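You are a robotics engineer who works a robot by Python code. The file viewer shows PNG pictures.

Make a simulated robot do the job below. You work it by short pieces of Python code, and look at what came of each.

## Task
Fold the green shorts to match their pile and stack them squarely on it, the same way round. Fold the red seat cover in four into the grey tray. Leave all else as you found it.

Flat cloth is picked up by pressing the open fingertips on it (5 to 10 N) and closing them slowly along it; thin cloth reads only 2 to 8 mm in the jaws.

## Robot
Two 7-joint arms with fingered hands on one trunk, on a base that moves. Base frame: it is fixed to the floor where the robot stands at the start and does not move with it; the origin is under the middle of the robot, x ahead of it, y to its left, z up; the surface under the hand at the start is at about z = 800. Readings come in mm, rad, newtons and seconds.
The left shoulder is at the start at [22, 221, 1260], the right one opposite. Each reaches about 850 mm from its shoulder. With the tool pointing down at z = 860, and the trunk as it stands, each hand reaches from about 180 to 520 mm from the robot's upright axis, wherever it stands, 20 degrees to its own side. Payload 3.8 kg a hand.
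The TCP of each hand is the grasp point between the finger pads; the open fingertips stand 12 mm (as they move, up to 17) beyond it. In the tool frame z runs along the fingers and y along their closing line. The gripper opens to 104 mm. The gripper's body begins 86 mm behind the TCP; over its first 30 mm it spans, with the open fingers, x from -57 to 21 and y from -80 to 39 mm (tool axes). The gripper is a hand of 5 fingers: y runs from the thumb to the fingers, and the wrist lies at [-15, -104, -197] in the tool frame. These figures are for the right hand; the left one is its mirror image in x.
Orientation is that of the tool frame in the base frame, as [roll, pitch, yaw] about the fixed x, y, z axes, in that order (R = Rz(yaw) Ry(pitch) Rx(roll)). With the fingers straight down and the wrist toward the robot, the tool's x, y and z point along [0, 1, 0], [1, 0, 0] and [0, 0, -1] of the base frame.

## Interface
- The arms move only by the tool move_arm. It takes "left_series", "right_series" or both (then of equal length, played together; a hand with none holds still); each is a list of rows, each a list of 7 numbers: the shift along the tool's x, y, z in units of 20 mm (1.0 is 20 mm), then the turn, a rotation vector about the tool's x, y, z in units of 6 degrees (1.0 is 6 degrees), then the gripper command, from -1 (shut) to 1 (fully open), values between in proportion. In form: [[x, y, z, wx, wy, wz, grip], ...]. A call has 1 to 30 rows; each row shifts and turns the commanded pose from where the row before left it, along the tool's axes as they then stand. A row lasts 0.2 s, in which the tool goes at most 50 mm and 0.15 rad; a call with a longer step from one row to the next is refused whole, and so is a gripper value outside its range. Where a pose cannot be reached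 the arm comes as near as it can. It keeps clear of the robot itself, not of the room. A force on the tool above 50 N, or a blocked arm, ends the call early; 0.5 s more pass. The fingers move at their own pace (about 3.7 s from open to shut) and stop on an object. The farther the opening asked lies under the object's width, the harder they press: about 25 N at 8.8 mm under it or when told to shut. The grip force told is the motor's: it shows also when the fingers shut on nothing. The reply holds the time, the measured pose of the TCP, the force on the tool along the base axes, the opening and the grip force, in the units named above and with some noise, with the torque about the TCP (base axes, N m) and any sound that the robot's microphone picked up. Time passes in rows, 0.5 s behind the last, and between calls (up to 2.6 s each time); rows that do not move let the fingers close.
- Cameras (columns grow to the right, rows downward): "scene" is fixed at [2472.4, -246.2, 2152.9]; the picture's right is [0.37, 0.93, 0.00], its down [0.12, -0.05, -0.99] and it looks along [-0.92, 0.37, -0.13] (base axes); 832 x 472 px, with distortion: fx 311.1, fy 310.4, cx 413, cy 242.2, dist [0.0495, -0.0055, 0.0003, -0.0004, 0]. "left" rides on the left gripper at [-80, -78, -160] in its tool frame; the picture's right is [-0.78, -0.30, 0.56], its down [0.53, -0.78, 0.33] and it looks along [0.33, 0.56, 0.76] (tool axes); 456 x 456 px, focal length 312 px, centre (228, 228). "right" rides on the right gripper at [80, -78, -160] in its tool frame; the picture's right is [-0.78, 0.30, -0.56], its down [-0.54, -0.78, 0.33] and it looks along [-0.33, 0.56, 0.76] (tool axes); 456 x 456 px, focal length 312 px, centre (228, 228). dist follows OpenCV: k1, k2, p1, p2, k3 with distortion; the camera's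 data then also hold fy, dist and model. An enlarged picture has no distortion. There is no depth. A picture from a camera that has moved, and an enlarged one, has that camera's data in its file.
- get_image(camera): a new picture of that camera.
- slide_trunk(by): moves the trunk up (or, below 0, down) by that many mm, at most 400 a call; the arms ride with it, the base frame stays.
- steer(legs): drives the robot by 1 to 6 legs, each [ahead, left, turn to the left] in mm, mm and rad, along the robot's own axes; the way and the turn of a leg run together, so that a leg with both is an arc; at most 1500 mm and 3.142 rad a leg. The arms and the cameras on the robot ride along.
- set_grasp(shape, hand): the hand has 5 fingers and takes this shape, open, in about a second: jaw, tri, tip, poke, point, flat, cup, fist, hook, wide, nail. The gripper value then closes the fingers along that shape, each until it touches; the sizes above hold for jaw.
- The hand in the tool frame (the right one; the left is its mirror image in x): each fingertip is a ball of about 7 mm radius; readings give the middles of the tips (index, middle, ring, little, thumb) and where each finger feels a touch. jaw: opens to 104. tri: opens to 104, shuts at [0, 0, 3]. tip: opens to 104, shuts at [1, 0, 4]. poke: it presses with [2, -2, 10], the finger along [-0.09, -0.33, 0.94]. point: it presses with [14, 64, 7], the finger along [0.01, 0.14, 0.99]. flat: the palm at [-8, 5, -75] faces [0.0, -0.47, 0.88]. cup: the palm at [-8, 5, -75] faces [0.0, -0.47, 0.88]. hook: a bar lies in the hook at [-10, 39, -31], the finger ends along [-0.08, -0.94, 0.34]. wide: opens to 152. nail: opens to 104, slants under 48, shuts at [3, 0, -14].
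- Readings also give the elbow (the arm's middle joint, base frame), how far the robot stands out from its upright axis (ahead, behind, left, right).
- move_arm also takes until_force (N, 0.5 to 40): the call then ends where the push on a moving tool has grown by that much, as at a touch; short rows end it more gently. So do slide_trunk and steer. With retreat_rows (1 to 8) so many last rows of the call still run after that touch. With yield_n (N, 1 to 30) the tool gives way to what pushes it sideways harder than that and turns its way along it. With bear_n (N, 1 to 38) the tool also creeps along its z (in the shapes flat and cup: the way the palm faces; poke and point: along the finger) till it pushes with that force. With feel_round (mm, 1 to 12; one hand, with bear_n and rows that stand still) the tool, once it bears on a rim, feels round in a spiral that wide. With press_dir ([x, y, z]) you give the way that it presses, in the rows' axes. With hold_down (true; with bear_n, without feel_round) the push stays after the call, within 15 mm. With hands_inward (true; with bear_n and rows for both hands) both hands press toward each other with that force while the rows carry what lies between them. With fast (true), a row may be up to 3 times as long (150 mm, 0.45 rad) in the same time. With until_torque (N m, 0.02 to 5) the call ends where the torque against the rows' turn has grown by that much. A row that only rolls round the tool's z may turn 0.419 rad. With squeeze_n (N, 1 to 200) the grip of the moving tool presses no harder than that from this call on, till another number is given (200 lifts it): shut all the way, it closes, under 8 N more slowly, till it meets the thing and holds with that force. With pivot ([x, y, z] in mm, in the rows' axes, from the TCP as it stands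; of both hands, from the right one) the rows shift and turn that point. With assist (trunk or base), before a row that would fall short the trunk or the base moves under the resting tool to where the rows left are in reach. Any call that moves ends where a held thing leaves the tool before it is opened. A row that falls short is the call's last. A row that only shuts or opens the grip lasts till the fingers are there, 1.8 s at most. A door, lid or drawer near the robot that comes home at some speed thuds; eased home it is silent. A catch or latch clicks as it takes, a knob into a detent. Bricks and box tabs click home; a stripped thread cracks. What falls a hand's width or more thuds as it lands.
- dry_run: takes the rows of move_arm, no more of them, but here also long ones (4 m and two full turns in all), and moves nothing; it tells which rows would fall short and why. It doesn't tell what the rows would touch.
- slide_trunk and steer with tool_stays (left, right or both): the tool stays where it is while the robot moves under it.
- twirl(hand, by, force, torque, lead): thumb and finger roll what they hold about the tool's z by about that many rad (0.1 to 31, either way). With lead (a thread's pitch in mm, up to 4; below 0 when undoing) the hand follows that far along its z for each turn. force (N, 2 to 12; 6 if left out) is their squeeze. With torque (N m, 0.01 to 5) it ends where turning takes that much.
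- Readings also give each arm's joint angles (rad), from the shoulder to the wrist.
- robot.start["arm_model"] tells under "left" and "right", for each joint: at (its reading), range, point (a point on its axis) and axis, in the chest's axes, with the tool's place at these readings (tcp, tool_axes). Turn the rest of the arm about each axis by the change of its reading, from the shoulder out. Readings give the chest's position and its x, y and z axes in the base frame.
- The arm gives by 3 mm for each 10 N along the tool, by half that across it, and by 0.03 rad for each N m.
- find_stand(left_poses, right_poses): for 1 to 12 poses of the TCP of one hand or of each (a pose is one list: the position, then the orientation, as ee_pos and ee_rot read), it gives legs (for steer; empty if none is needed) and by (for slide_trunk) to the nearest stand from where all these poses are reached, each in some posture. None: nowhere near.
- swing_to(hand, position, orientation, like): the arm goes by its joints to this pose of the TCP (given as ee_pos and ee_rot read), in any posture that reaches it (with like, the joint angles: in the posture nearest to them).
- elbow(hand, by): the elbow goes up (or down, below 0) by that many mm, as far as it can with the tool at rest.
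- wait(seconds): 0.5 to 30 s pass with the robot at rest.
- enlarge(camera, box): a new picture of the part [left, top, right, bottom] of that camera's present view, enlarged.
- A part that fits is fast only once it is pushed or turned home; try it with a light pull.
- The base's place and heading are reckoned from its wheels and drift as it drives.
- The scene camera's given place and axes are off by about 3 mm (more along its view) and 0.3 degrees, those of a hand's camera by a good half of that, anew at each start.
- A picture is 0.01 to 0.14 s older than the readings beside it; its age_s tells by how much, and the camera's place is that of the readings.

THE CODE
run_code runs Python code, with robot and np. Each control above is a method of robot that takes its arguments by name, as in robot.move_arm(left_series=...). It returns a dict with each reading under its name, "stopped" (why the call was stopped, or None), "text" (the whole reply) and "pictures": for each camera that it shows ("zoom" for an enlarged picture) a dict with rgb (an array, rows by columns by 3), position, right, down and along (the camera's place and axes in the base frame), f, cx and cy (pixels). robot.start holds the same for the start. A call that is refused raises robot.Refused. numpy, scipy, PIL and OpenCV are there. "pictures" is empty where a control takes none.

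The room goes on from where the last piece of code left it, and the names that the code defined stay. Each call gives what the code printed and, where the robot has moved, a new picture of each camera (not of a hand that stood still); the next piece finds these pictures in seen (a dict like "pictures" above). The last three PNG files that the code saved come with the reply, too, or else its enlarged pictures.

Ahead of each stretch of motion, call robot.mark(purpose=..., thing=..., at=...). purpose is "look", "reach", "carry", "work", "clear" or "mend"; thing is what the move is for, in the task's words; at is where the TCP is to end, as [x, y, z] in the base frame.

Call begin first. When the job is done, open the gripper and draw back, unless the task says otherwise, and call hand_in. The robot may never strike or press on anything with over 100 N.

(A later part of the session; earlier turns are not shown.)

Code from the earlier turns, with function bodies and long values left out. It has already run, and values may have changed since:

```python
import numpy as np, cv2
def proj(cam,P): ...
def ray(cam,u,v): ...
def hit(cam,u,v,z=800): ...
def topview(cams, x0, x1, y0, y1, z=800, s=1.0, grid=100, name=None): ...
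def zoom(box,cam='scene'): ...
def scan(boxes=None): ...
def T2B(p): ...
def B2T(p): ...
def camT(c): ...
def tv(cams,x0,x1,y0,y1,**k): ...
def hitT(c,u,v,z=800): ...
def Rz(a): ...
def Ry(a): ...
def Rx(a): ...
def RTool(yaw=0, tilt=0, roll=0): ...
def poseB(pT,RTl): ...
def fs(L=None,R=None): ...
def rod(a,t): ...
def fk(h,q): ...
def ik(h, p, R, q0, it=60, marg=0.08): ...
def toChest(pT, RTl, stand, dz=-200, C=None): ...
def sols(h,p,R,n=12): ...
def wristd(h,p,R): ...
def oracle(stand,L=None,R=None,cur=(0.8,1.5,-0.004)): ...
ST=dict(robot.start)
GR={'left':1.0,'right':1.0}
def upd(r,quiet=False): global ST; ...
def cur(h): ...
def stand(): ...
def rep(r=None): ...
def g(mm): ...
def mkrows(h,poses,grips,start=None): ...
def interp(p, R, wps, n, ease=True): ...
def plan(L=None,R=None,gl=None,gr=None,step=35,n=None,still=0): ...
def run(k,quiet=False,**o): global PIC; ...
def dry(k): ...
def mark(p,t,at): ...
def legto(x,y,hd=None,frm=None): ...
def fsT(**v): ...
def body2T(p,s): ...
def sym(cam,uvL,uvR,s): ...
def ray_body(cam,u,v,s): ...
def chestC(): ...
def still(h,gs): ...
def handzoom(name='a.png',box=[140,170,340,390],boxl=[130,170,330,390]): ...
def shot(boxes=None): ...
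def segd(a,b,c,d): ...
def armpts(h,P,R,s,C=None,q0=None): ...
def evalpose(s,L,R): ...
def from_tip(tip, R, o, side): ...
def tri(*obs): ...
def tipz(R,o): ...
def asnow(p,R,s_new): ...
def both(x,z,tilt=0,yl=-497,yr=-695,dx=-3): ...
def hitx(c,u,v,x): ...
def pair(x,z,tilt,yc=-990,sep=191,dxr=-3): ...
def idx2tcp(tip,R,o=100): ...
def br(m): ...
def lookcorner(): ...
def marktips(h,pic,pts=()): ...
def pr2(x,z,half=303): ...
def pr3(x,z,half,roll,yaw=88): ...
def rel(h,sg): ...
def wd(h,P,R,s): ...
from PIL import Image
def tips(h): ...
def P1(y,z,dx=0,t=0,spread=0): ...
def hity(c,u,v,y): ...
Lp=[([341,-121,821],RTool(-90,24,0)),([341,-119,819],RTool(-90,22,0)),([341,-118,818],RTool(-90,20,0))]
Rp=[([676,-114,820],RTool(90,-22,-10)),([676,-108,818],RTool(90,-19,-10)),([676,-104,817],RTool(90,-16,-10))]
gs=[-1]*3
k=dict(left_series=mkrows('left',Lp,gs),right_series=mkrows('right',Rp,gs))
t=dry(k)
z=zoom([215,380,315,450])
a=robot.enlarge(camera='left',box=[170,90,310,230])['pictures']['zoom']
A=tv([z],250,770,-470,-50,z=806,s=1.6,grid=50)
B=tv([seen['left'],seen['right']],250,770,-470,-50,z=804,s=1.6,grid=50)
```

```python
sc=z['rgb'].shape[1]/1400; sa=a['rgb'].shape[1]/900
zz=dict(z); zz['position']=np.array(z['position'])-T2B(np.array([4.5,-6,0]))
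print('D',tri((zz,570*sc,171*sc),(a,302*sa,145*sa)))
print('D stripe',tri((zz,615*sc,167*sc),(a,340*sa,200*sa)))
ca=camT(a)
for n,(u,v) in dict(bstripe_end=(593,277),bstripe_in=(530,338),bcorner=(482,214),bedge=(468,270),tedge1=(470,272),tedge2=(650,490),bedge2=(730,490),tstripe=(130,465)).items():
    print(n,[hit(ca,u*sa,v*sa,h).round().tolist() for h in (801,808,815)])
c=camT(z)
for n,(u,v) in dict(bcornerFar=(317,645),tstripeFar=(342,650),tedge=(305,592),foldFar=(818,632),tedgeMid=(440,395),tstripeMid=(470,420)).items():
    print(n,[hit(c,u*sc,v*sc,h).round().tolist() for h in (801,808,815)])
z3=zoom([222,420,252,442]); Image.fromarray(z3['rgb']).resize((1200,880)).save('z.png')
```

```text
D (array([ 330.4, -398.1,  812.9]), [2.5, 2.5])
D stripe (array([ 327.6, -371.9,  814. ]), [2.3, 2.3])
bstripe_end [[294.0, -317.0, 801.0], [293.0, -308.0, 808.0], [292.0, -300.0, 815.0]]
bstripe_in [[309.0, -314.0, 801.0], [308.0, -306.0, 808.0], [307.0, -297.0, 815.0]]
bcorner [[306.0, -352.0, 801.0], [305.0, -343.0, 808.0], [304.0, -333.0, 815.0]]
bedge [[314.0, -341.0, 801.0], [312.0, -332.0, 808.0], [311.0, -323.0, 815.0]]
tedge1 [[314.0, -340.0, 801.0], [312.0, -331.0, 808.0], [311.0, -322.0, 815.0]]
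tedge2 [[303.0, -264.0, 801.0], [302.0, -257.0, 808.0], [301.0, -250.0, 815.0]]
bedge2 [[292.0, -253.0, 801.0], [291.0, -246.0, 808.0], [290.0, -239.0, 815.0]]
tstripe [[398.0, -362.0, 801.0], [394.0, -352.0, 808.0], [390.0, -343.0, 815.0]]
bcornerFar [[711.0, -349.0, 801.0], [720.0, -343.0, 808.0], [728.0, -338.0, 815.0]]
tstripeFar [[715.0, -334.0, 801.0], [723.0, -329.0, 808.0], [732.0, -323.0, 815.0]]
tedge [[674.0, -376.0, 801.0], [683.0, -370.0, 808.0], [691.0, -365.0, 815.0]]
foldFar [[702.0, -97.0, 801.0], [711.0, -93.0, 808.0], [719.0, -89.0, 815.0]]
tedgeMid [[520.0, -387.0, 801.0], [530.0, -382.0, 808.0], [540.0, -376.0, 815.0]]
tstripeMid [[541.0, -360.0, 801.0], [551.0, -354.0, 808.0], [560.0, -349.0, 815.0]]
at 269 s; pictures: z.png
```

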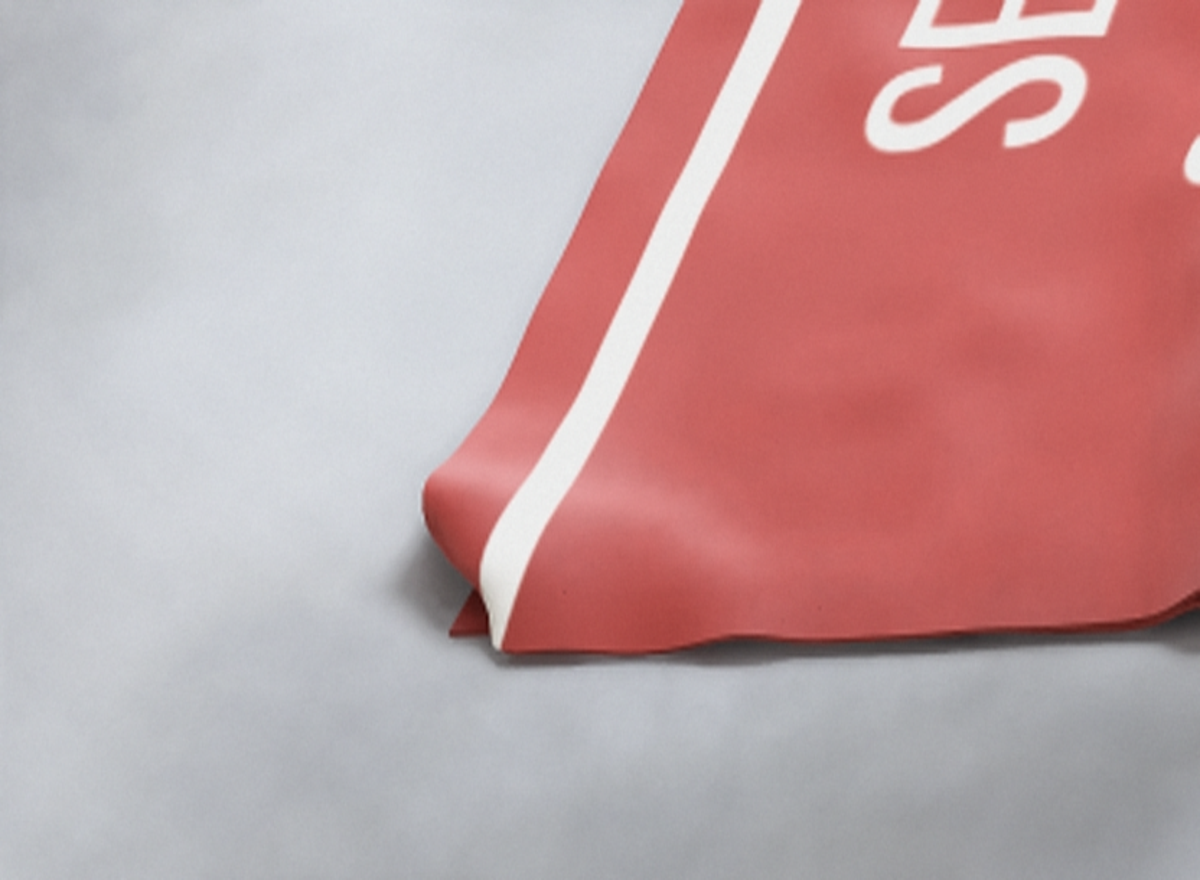

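```python
for s in [np.array([-50,-235,0.]),np.array([-80,-235,0.])]:
    for yr in (90,70):
        L=([338,-195,815],RTool(-90,0,0));R=([300,-312,812],RTool(yr,20,0))
        evalpose(s,L,R);print('  wd',wd('left',*L,s),wd('right',*R,s))
    L=([325,-145,815],RTool(-95,0,0));evalpose(s,L,R);print('  wd',wd('left',*L,s))
    L,R=pair(500,812,0,yc=-217,sep=200);evalpose(s,L,R);print('  wd',wd('left',*L,s),wd('right',*R,s))
print(legto(-60,-235,0))
```

```text
[ -50. -235.    0.] err 0.0 0.0 gap 123 qL [ 1.47  0.95 -1.28  2.23  1.62 -1.08 -0.38] qR [ 1.36  1.37 -1.36  2.37  2.09 -0.7  -0.98] elb [218. 208. 979.] [ 117. -737. 1007.]
  wd 326 289
[ -50. -235.    0.] err 0.0 0.104 gap 123 qL [ 1.47  0.95 -1.28  2.23  1.62 -1.08 -0.38] qR [ 1.53  1.43 -1.6   2.43  1.79 -0.45 -0.56] elb [218. 208. 979.] [ 106. -741. 1019.]
  wd 326 234
[ -50. -235.    0.] err 0.001 0.104 gap 168 qL [ 1.4   1.12 -1.21  2.28  1.76 -1.12 -0.61] qR [ 1.53  1.43 -1.6   2.43  1.79 -0.45 -0.56] elb [178. 238. 987.] [ 106. -741. 1019.]
  wd 314
[ -50. -235.    0.] err 0.0 0.002 gap 68 qL [ 1.5   0.91 -1.3   2.08  0.83 -1.33  1.2 ] qR [ 1.82  0.82 -1.65  2.06  0.89 -1.24  1.4 ] elb [230. 199. 982.] [ 259. -649. 1033.]
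  wd 366 373
[ -80. -235.    0.] err 0.001 0.0 gap 123 qL [ 1.48  0.9  -1.27  2.12  1.65 -1.1  -0.45] qR [ 1.36  1.3  -1.33  2.27  2.11 -0.74 -0.99] elb [199. 198. 977.] [ 106. -729.  999.]
  wd 355 318
[ -80. -235.    0.] err 0.001 0.027 gap 123 qL [ 1.48  0.9  -1.27  2.12  1.65 -1.1  -0.45] qR [ 1.49  1.41 -1.52  2.43  1.68 -0.46 -0.43] elb [199. 198. 977.] [  81. -739. 1017.]
  wd 355 263
[ -80. -235.    0.] err 0.001 0.027 gap 168 qL [ 1.42  1.06 -1.2   2.17  1.78 -1.15 -0.67] qR [ 1.49  1.41 -1.52  2.43  1.68 -0.46 -0.43] elb [163. 228. 983.] [  81. -739. 1017.]
  wd 344
[ -80. -235.    0.] err 0.0 0.001 gap 68 qL [ 1.53  0.85 -1.31  1.96  0.85 -1.3   1.15] qR [ 1.82  0.77 -1.65  1.94  0.92 -1.2   1.34] elb [212. 187. 982.] [ 238. -638. 1034.]
  wd 396 402
[-68.25316072002752, 74.86793653830965, -0.33951450113962295]
at 269 s; pictures: none, as the robot has not moved
```

```python
mark('reach','red seat cover',[600,-270,892])
r=upd(robot.steer(legs=[legto(-65,-235,0)]))
```

```text
left [ 300.5 -163.5  892.3] z [-0.02 -0.07 -1.  ] y [-0.33 -0.94  0.07] F [-0.5 -0.5 -0.1] open 51.5 gf 0.1 q [ 1.52  1.   -1.09  2.19  2.04 -1.31 -0.77]
right [ 601.2 -258.1  893. ] z [ 0.16 -0.06 -0.99] y [0.33 0.94 0.  ] F [-0.4  0.5 -0.2] open 51.5 gf 0.0 q [ 1.85  0.46 -1.43  1.24  1.69 -1.06 -0.54]
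stand [ -70.2 -234.6    0.4] chest [ -17. -235. 1052.] t 270.9
  | stops so far: 1
at 271 s; pictures: scene, right, left
```

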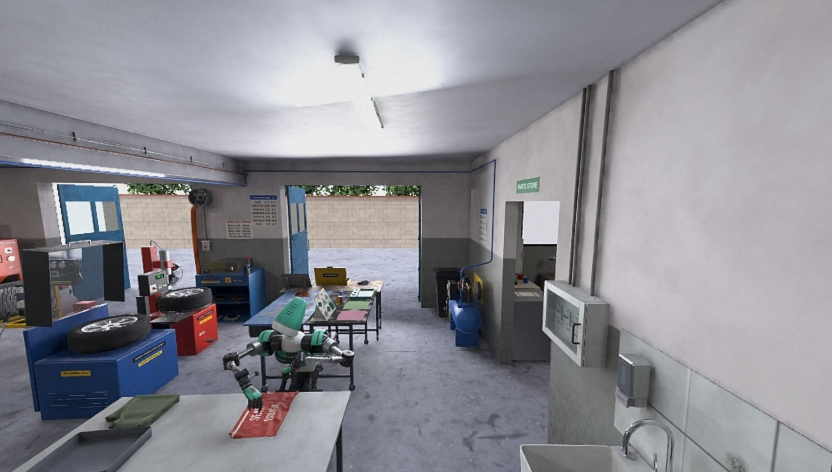

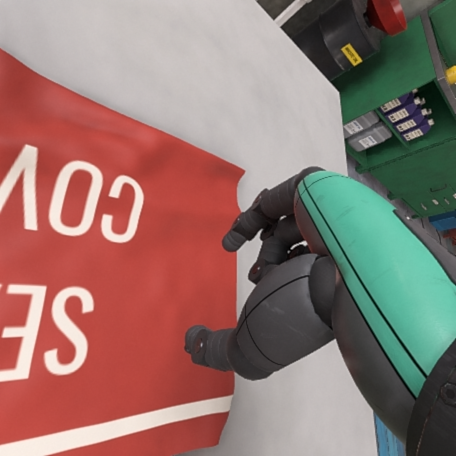

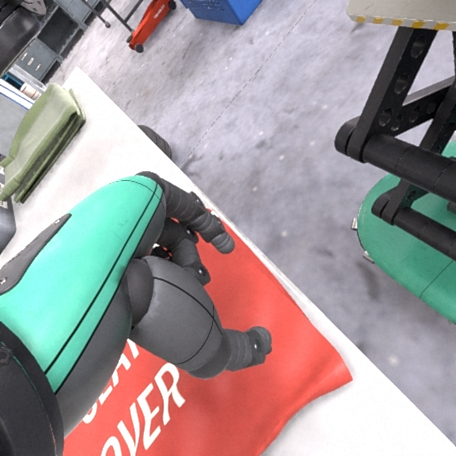

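```python
RRh=RTool(90,20,0)
pr=from_tip([300,-320,836],RRh,0,-1); print(pr)
mark('mend','red seat cover',pr)
k=plan(L=[([335,-185,865],RTool(-92,0,0)),([340,-192,838],RTool(-90,0,0))],R=[([400,-325,880],RTool(85,14,-3)),(pr+[5,-3,18],RRh),(pr,RRh)],gl=g(58),gr=-1,n=13,still=1)
t=dry(k)
if 'every row' in t: r=run(k)
```

```text
[ 300.         -313.97836577  841.38422894]
dry: every row is in reach
left fingertips at the last pose, as now bent (base frame): [[231.0, -337.0, 834.0], [254.0, -305.0, 885.0], [270.0, -308.0, 893.0], [281.0, -311.0, 900.0], [256.0, -274.0, 835.0]]
right fingertips at the last pose, as now bent (base frame): [[173.0, -374.0, 849.0], [162.0, -425.0, 885.0], [174.0, -437.0, 891.0], [183.0, -444.0, 897.0], [149.0, -433.0, 827.0]]
left [ 340.3 -192.   837.8] z [-0. -0. -1.] y [-0. -1.  0.] F [-0.6 -0.6  0. ] open 57.1 gf 0.0 q [ 1.49  0.93 -1.22  2.17  1.68 -1.14 -0.41]
right [ 300.5 -313.7  841.7] z [-0.    0.34 -0.94] y [0.   0.94 0.34] F [0.2 0.7 0.4] open 0.0 gf 3.0 q [ 1.41  1.35 -1.3   2.34  2.14 -0.77 -0.93]
stand [ -69.9 -234.8    0.4] chest [ -16. -236. 1052.] t 274.1
  | left joints allow a turn about the tool's z of: [2.967, -3.665] / right joints allow a turn about the tool's z of: [0.349, -2.967] / stops so far: 1
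at 274 s; pictures: scene, right, left
```

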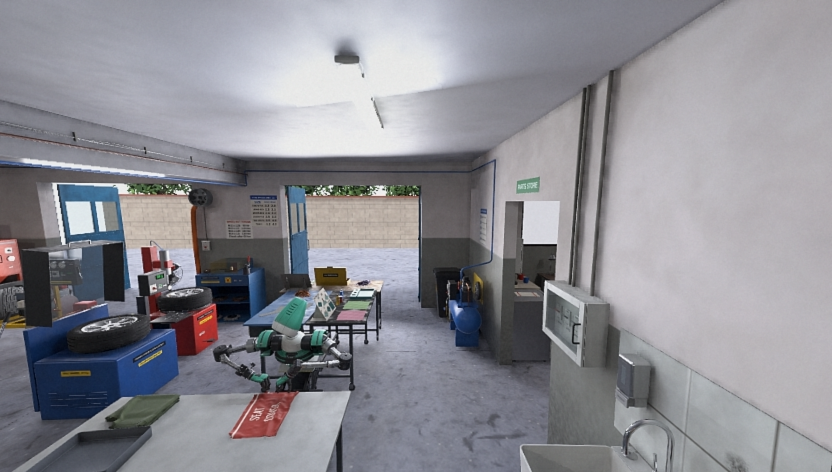

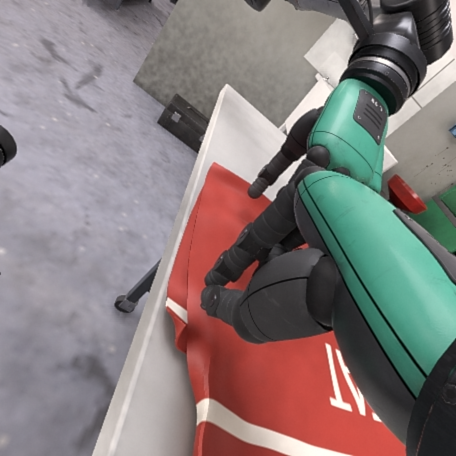

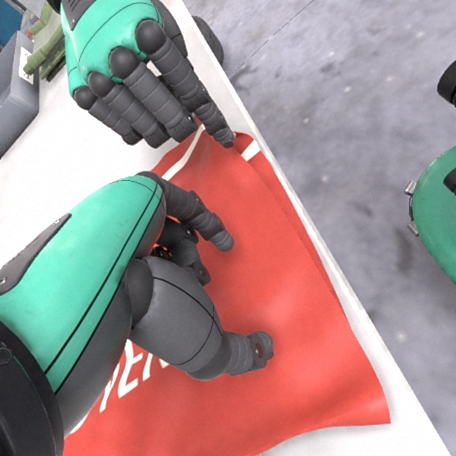

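```python
b=robot.enlarge(camera='right',box=[120,250,280,450])['pictures']['zoom']
a=robot.enlarge(camera='left',box=[180,90,320,230])['pictures']['zoom']
print(a['rgb'].shape,b['rgb'].shape)
Image.fromarray(b['rgb']).resize((b['rgb'].shape[1]*2,b['rgb'].shape[0]*2)).save('z.png')
Image.fromarray(a['rgb']).resize((a['rgb'].shape[1]*2,a['rgb'].shape[0]*2)).save('h.png')
A=tv([b],260,380,-420,-240,z=804,s=4,grid=20);B=tv([a],260,380,-420,-240,z=804,s=4,grid=20)
Image.fromarray(np.hstack([A,B])).save('tv1.png')
p,R=cur('right');print([ (p+R@np.array(t)).round(1) for t in ST['right_fingertips']])
```

```text
(456, 456, 3) (456, 456, 3)
[array([ 298.8, -309.4,  839.8]), array([ 309.8, -334.4,  890.4]), array([ 325.8, -339.9,  896.4]), array([ 336.7, -342.5,  900.7]), array([ 300.7, -320. ,  836.3])]
at 274 s; pictures: z.png, h.png, tv1.png
```

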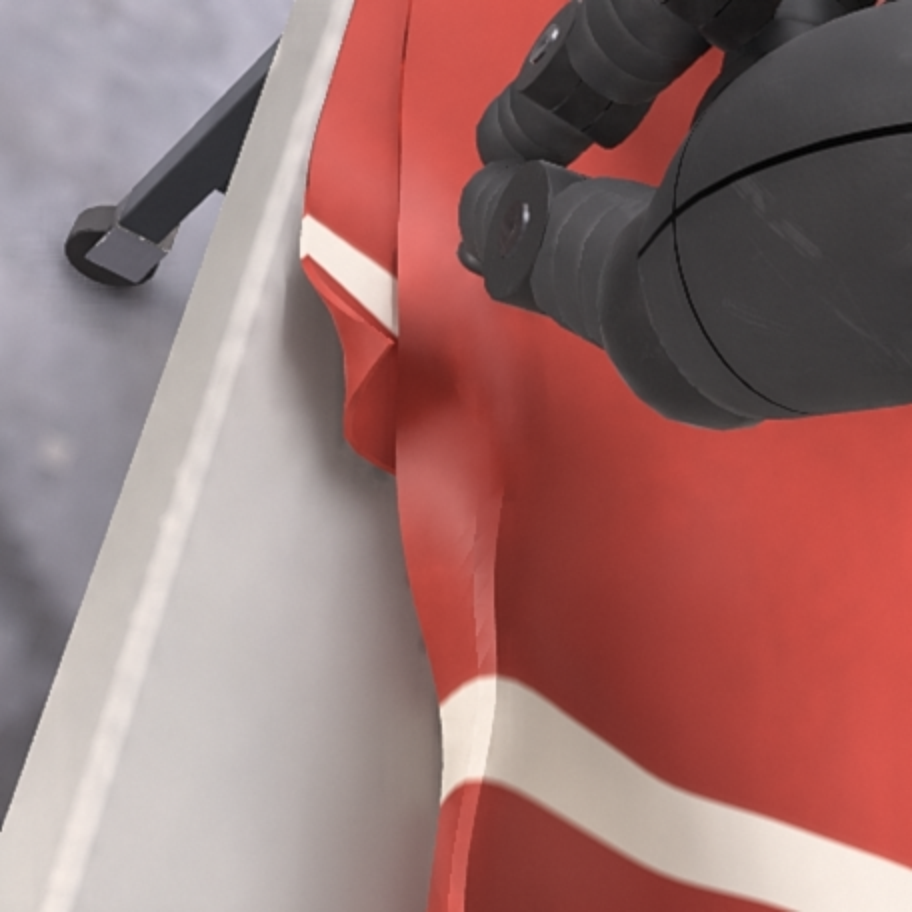

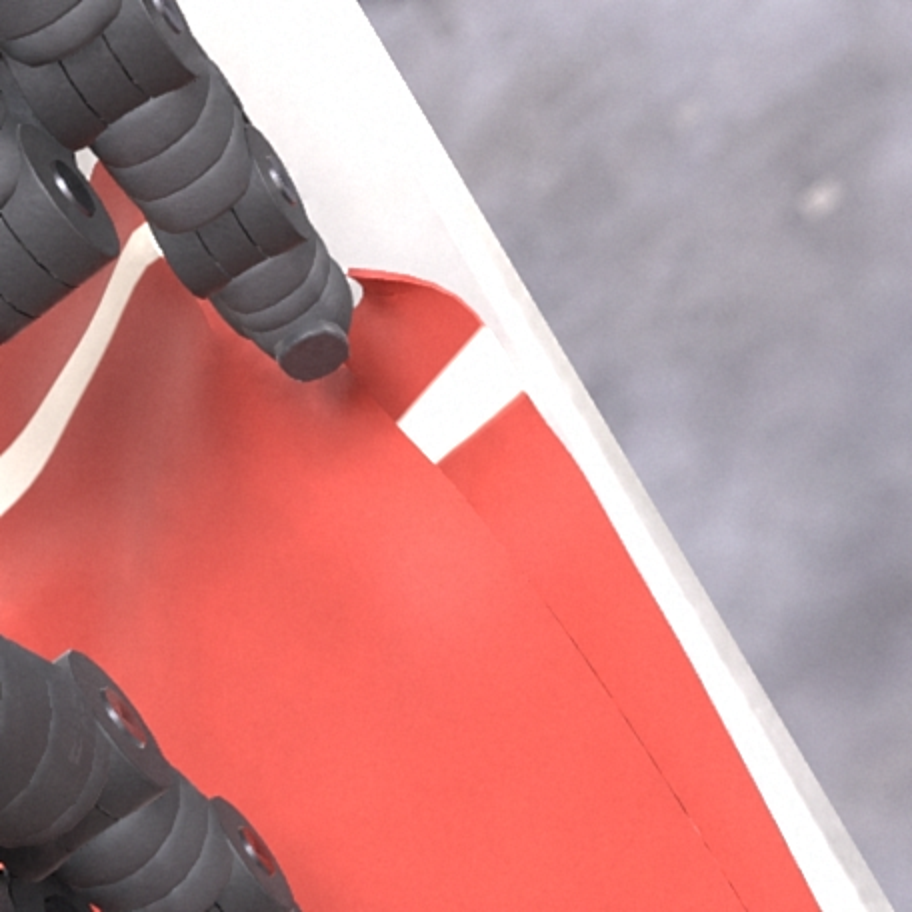

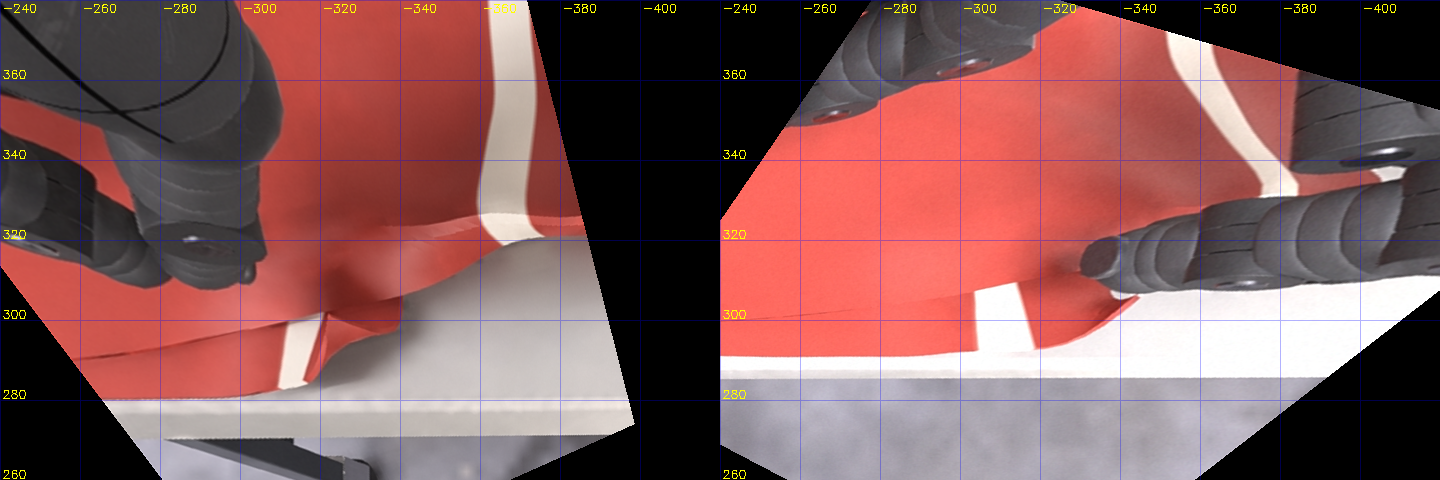

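```python
pr=from_tip([290,-314,812],RRh,0,-1)
mark('mend','red seat cover',pr-[0,0,5])
Lp=[([341,-198,831],RTool(-90,0,0)),([342,-203,824],RTool(-90,0,0)),([342,-204,819],RTool(-90,0,0))]
Rp=[(pr+[3,-1,15],RRh),(pr+[0,0,6],RRh),(pr,RRh)]
k=dict(left_series=mkrows('left',Lp,[GR['left']]*3),right_series=mkrows('right',Rp,[-1]*3))
r=run(k,quiet=True)
k=dict(left_series=still('left',[GR['left']]*8),right_series=still('right',[-1]*8))
r=run(k,bear_n=4)
```

```text
left [ 342.2 -203.8  812.2] z [-0.  0. -1.] y [ 0.01 -1.   -0.  ] F [-0.1  0.1  4.4] open 57.7 gf 0.0 q [ 1.45  0.88 -1.26  2.15  1.6  -1.1  -0.4 ]
right [ 289.8 -305.1  808.8] z [-0.    0.34 -0.94] y [0.   0.94 0.34] F [0.7 0.9 5. ] open 0.0 gf 25.4 q [ 1.34  1.34 -1.35  2.35  2.06 -0.69 -0.95]
stand [ -69.9 -234.8    0.4] chest [ -17. -236. 1053.] t 276.9
  | left joints allow a turn about the tool's z of: [2.967, -2.793] / right joints allow a turn about the tool's z of: [0.349, -2.967] / stops so far: 1
at 277 s; pictures: scene, right, left
```

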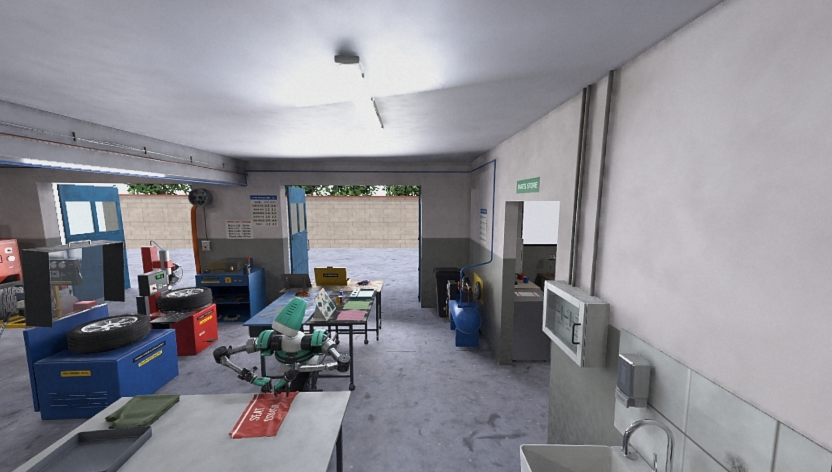

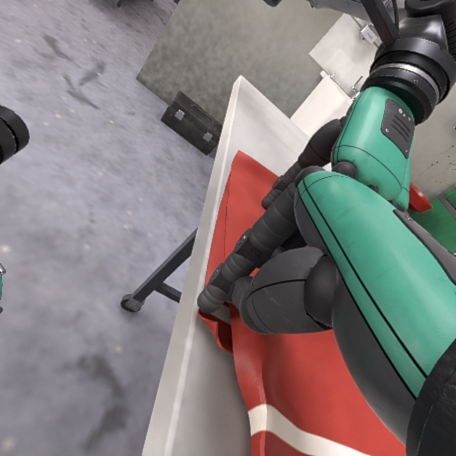

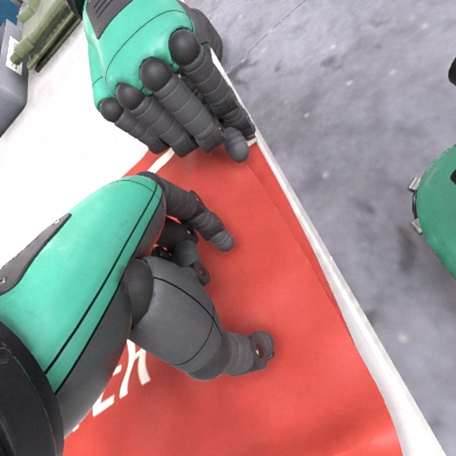

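```python
b=robot.enlarge(camera='right',box=[150,230,290,370])['pictures']['zoom']
a=robot.enlarge(camera='left',box=[180,90,300,210])['pictures']['zoom']
Image.fromarray(np.hstack([b['rgb'],a['rgb']])).resize((1824,912)).save('h.png')
p,R=cur('right');print([ (p+R@np.array(t)).round(1) for t in ST['right_fingertips']]);print(ST['right_fingertips'],r.get('right_touch'),r.get('left_touch'))
```

```text
[array([ 285.3, -318.9,  807.5]), array([ 299.2, -325.7,  862.4]), array([ 315.5, -330.9,  868.5]), array([ 326.1, -333.3,  872.7]), array([ 296.9, -300. ,  814. ])]
[[4.5, -13.4, -3.5], [-9.3, -0.9, -57.4], [-25.6, -3.7, -65.0], [-36.2, -4.5, -69.8], [-7.1, 6.6, -3.1]] None None
at 277 s; pictures: h.png
```

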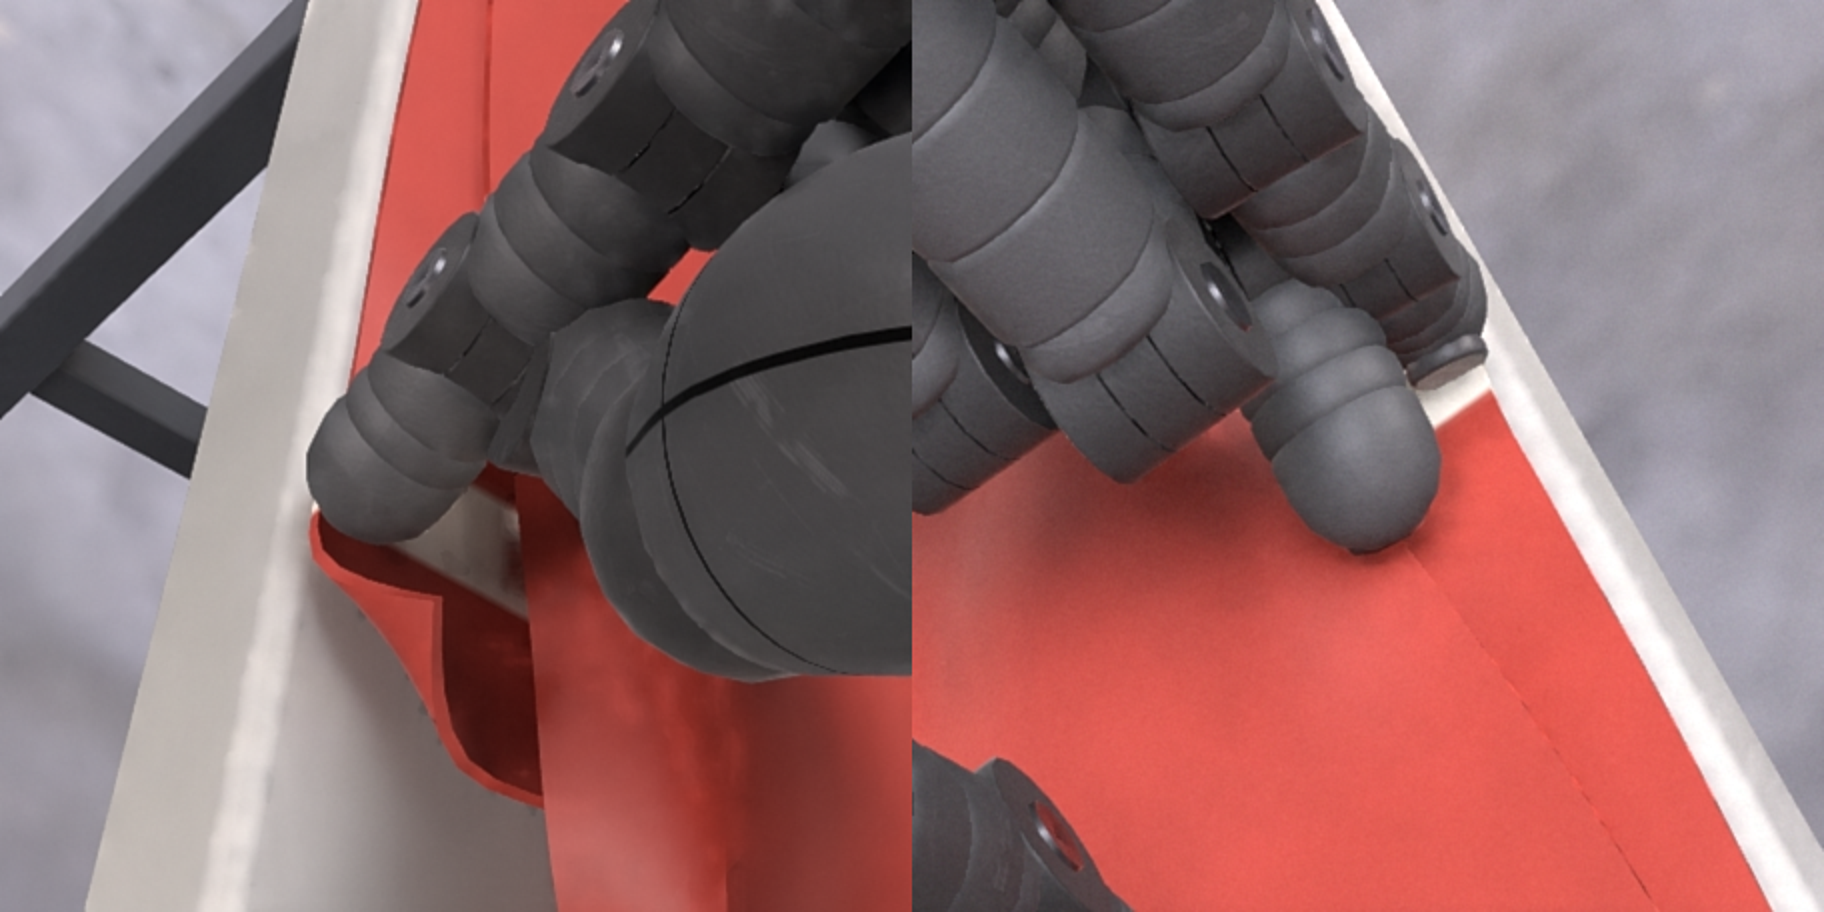

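```python
p,R=cur('left')
mark('mend','red seat cover',p+[-10,48,0])
n=10
Lp=[(p+np.array([-10,48,0])*(i+1)/n,Rz(-5.5*(i+1)/n)@R) for i in range(n)]
k=dict(left_series=mkrows('left',Lp,[GR['left']]*n),right_series=still('right',[-1]*n))
r=run(k,bear_n=4)
```

```text
left [ 331.9 -156.7  813. ] z [ 0. -0. -1.] y [-0.09 -1.    0.  ] F [ 0.1 -3.2  5.3] open 30.0 gf 0.3 q [ 1.41  1.04 -1.2   2.19  1.74 -1.14 -0.62]
right [ 289.9 -305.2  808.8] z [-0.    0.34 -0.94] y [0.   0.94 0.34] F [0.6 2.  4.4] open 0.0 gf 25.1 q [ 1.34  1.34 -1.35  2.35  2.06 -0.69 -0.95]
stand [ -69.9 -234.8    0.4] chest [ -17. -236. 1052.] t 279.3
  | left joints allow a turn about the tool's z of: [2.793, -0.873] / right joints allow a turn about the tool's z of: [0.349, -2.967] / stops so far: 1
at 279 s; pictures: scene, left
```

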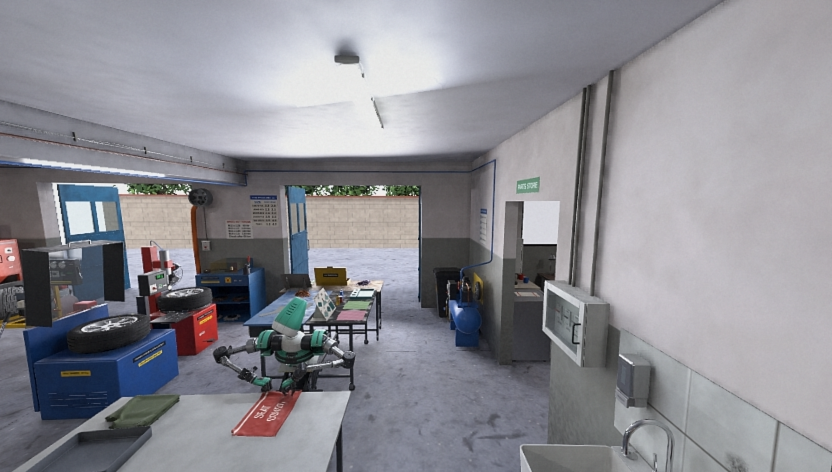

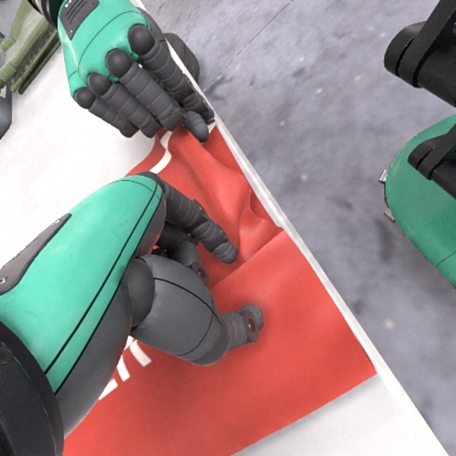

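```python
z=zoom([215,375,315,450])
Image.fromarray(z['rgb']).resize((1400,int(1400*z['rgb'].shape[0]/z['rgb'].shape[1]))).save('z.png')
b=robot.enlarge(camera='right',box=[120,130,400,456])['pictures']['zoom']
a=robot.enlarge(camera='left',box=[130,90,390,400])['pictures']['zoom']
Image.fromarray(np.hstack([b['rgb'],a['rgb']])).resize((1824,912)).save('h.png')
A=tv([z],250,770,-470,-20,z=806,s=1.6,grid=50,name='tv1.png')
p,R=cur('left');print([ (p+R@np.array(t)).round(1) for t in ST['left_fingertips']]);print(ST['left_fingertips'],GR)
```

```text
[array([ 331.4, -182.9,  808.5]), array([ 341.4, -153.7,  862.9]), array([ 356.7, -152. ,  870.2]), array([ 368.1, -152.4,  876.9]), array([ 333.7, -136.6,  809.6])]
[[1.8, 26.2, 4.6], [9.4, -3.7, -49.9], [24.5, -6.8, -57.1], [36.0, -7.4, -63.7], [-0.1, -20.2, 3.4]] {'left': 0.11538461538461542, 'right': -1.0}
at 279 s; pictures: z.png, h.png, tv1.png
```

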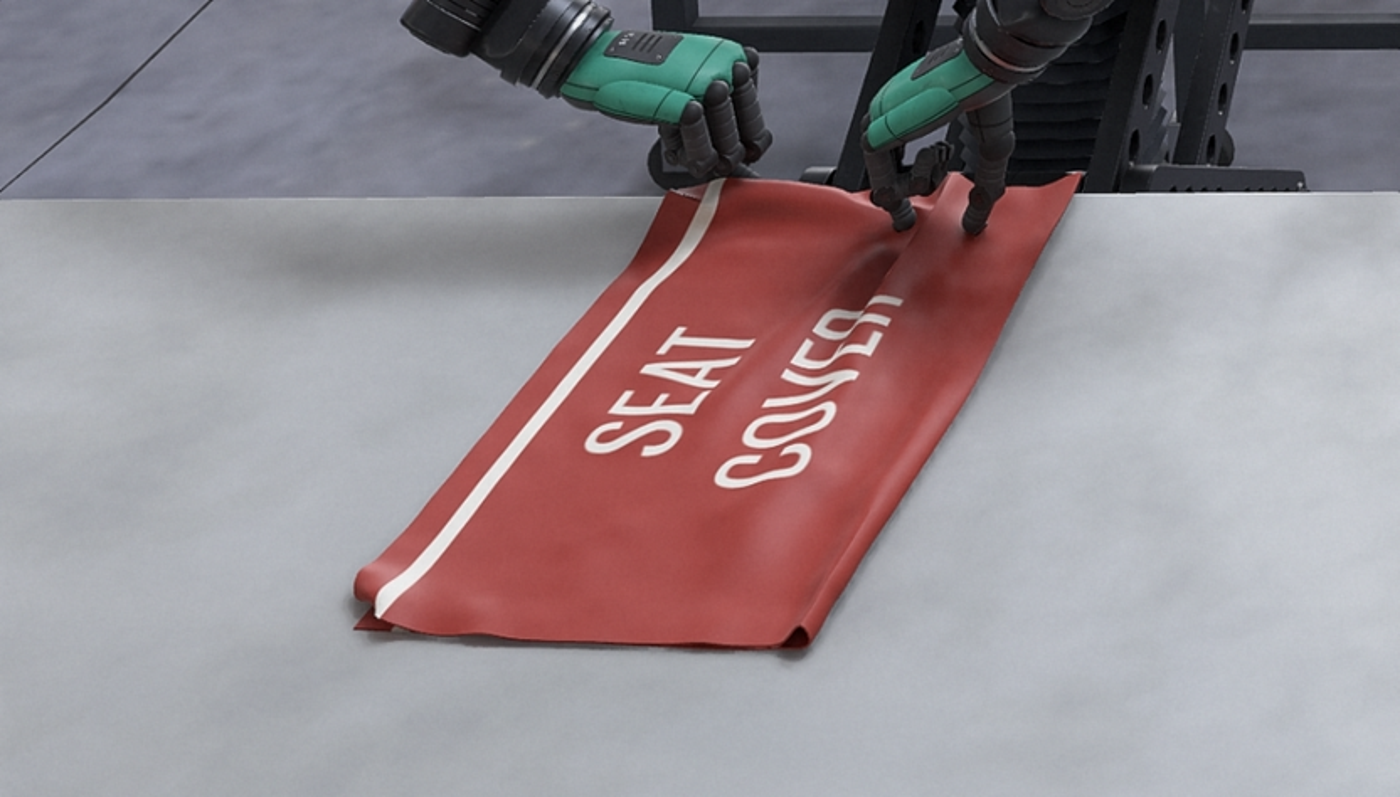

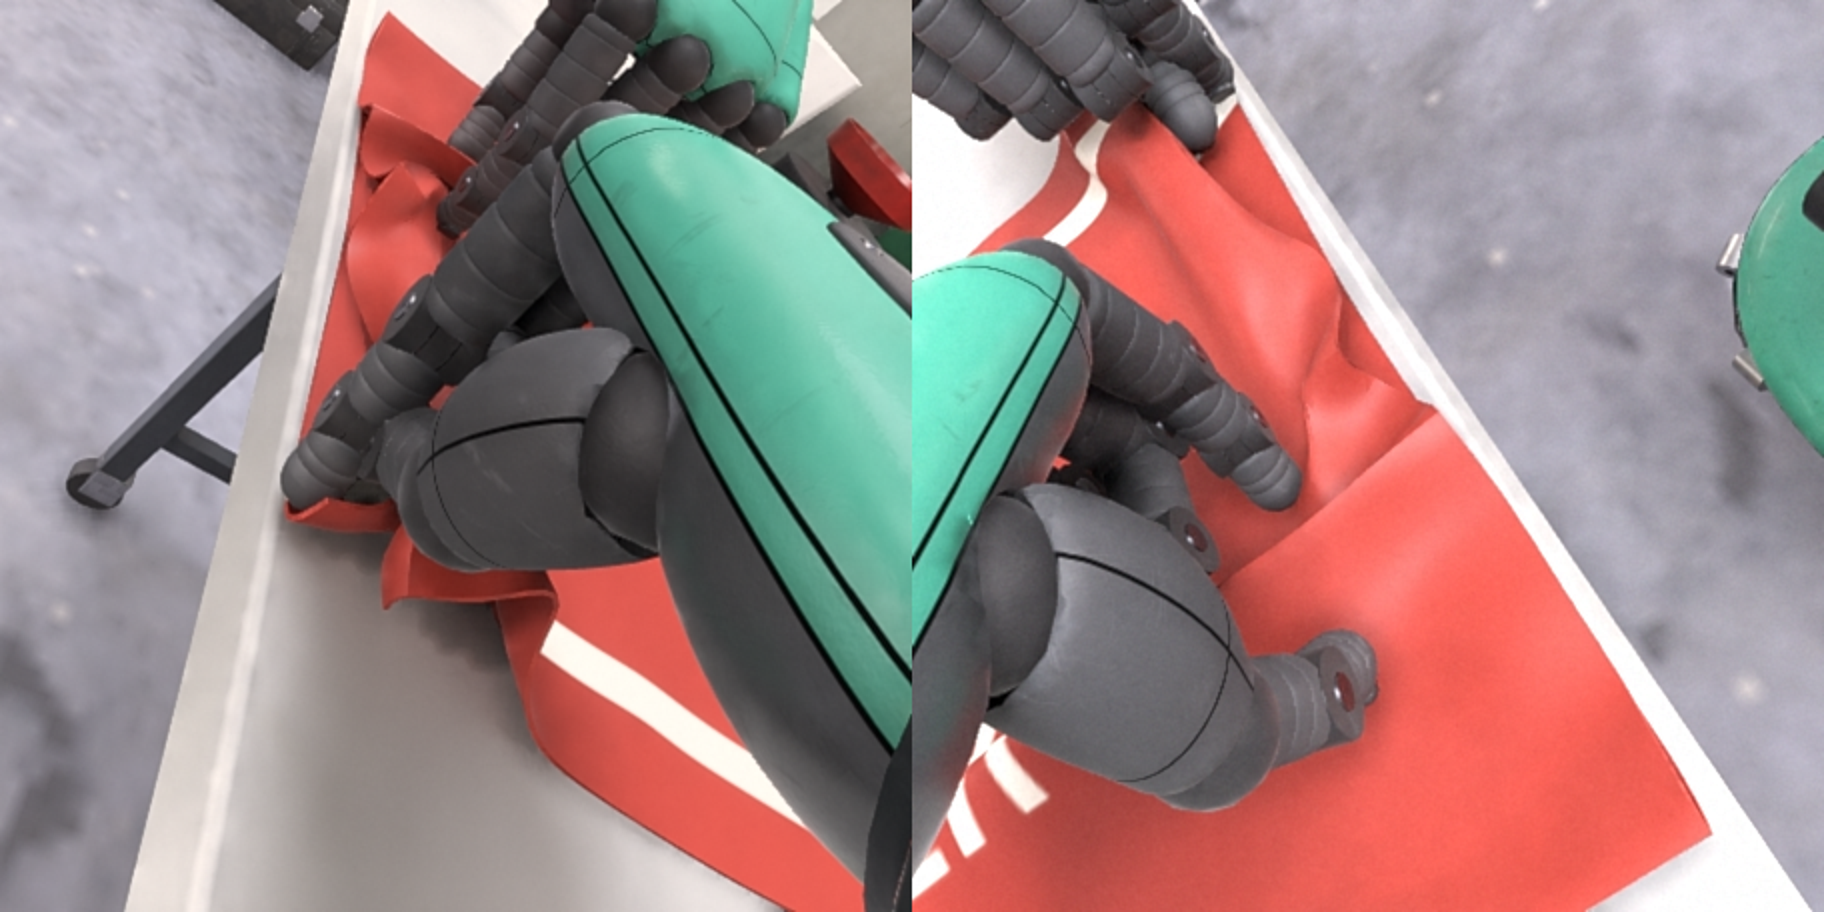

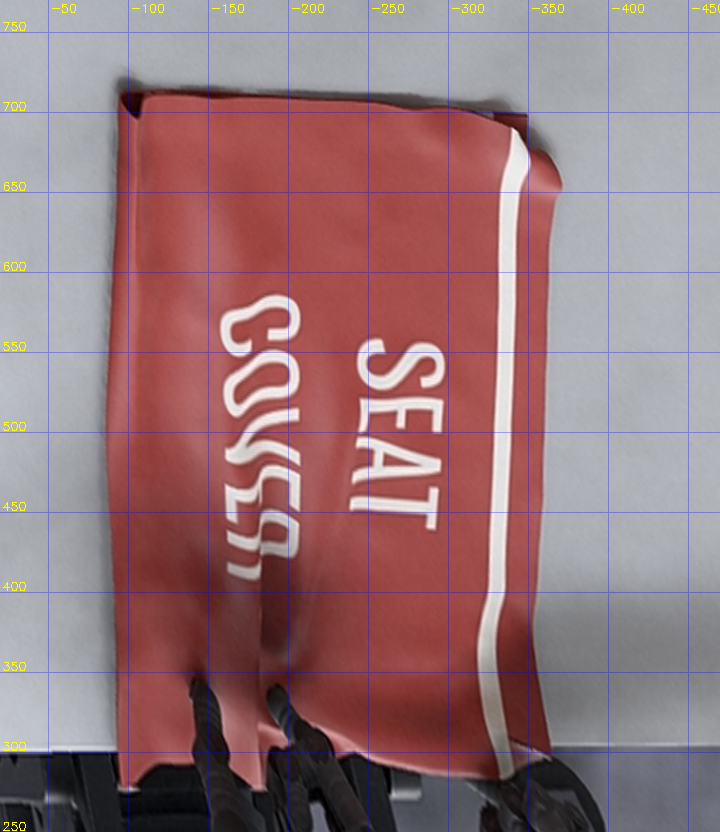

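```python
Rl=RTool(-92,-12,0)
pl=from_tip([333,-146,826],Rl,40,1); print(pl)
mark('mend','red seat cover',pl)
p,R=cur('left')
k=plan(L=[(p+[0,-3,14],R),(p+[0,5,32],RTool(-94,-5,0)),(pl+[0,-6,12],Rl),(pl,Rl)],gl=g(40),n=7)
r=run(k)
```

```text
[ 333.91699558 -119.74068227  834.6520143 ]
left [ 334.6 -118.6  833.4] z [ 0.01  0.21 -0.98] y [-0.03 -0.98 -0.21] F [-0.  -0.2  0.1] open 40.0 gf 0.0 q [ 1.52  1.03 -1.2   2.21  1.68 -1.35 -0.47]
right [ 290.  -304.8  808.7] z [-0.    0.34 -0.94] y [0.   0.94 0.34] F [-0.   1.2  4. ] open 0.0 gf 24.5 q [ 1.34  1.34 -1.35  2.35  2.06 -0.69 -0.95]
stand [ -70.  -234.9    0.4] chest [ -16. -236. 1052.] t 281.3
  | left joints allow a turn about the tool's z of: [2.967, -0.873] / stops so far: 1
at 281 s; pictures: scene, left
```

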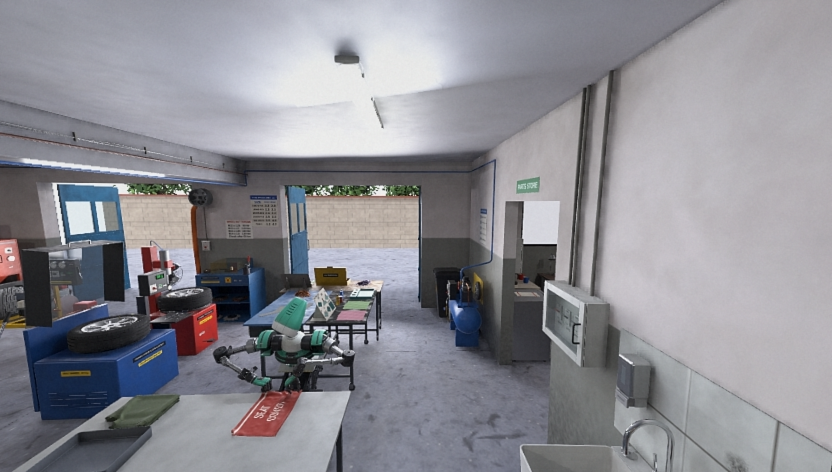

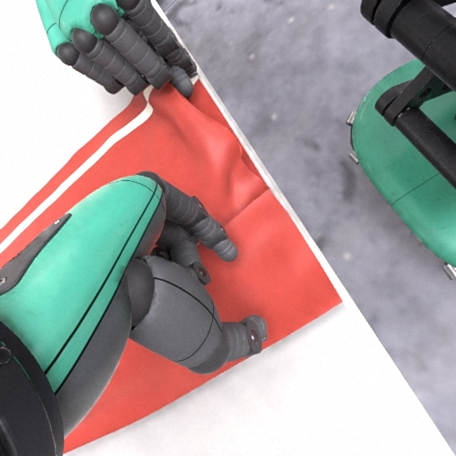

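```python
p,R=cur('left')
mark('mend','red seat cover',p+[0,28,-16])
r=run(dict(left_series=mkrows('left',[(p+[0,-1,-7],R),(p+[0,-2,-13],R)],[GR['left']]*2)),quiet=True)
p,R=cur('left')
Lp=[(p,R)]*5+[(p+np.array([0,28,0])*(i+1)/6,R) for i in range(6)]
k=dict(left_series=mkrows('left',Lp,[GR['left']]*len(Lp)))
r=run(k,bear_n=3.5)
```

```text
left [334.1 -92.  819.2] z [ 0.01  0.21 -0.98] y [-0.03 -0.98 -0.21] F [-0.4 -0.8 -0.2] open 41.2 gf 0.0 q [ 1.47  1.12 -1.2   2.22  1.69 -1.33 -0.56]
right [ 290.  -304.7  808.7] z [-0.    0.34 -0.94] y [0.   0.94 0.34] F [0.2 1.3 3.7] open 0.0 gf 24.6 q [ 1.34  1.34 -1.35  2.35  2.06 -0.69 -0.95]
stand [ -69.9 -234.8    0.4] chest [ -17. -236. 1052.] t 284.6
  | left joints allow a turn about the tool's z of: [2.793, -0.698] / stops so far: 1
at 285 s; pictures: scene, left
```

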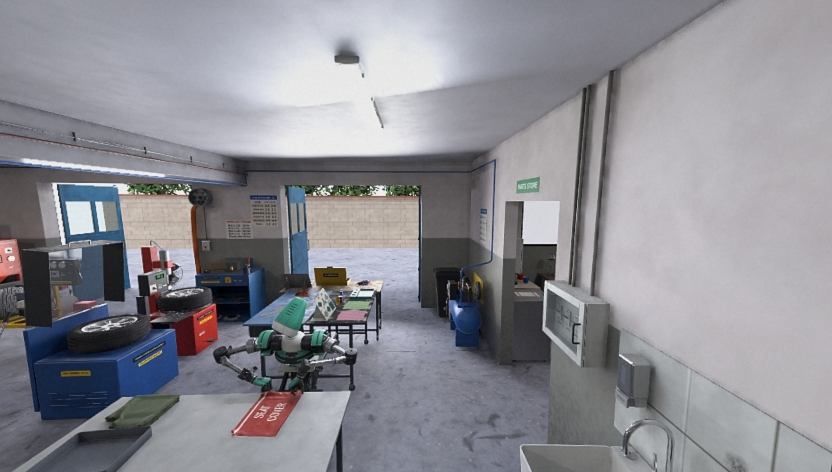

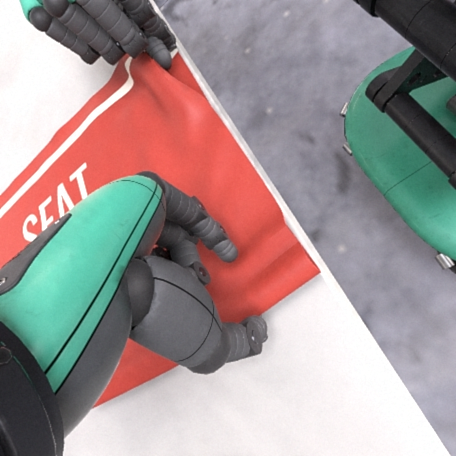

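```python
z=zoom([215,375,315,450])
Image.fromarray(z['rgb']).resize((1400,int(1400*z['rgb'].shape[0]/z['rgb'].shape[1]))).save('z.png')
b=robot.enlarge(camera='right',box=[120,130,400,456])['pictures']['zoom']
a=robot.enlarge(camera='left',box=[80,20,360,340])['pictures']['zoom']
Image.fromarray(np.hstack([b['rgb'],a['rgb']])).resize((1824,912)).save('h.png')
A=tv([z],250,770,-470,-20,z=806,s=1.6,grid=50,name='tv1.png')
```

```text
at 285 s; pictures: z.png, h.png, tv1.png
```

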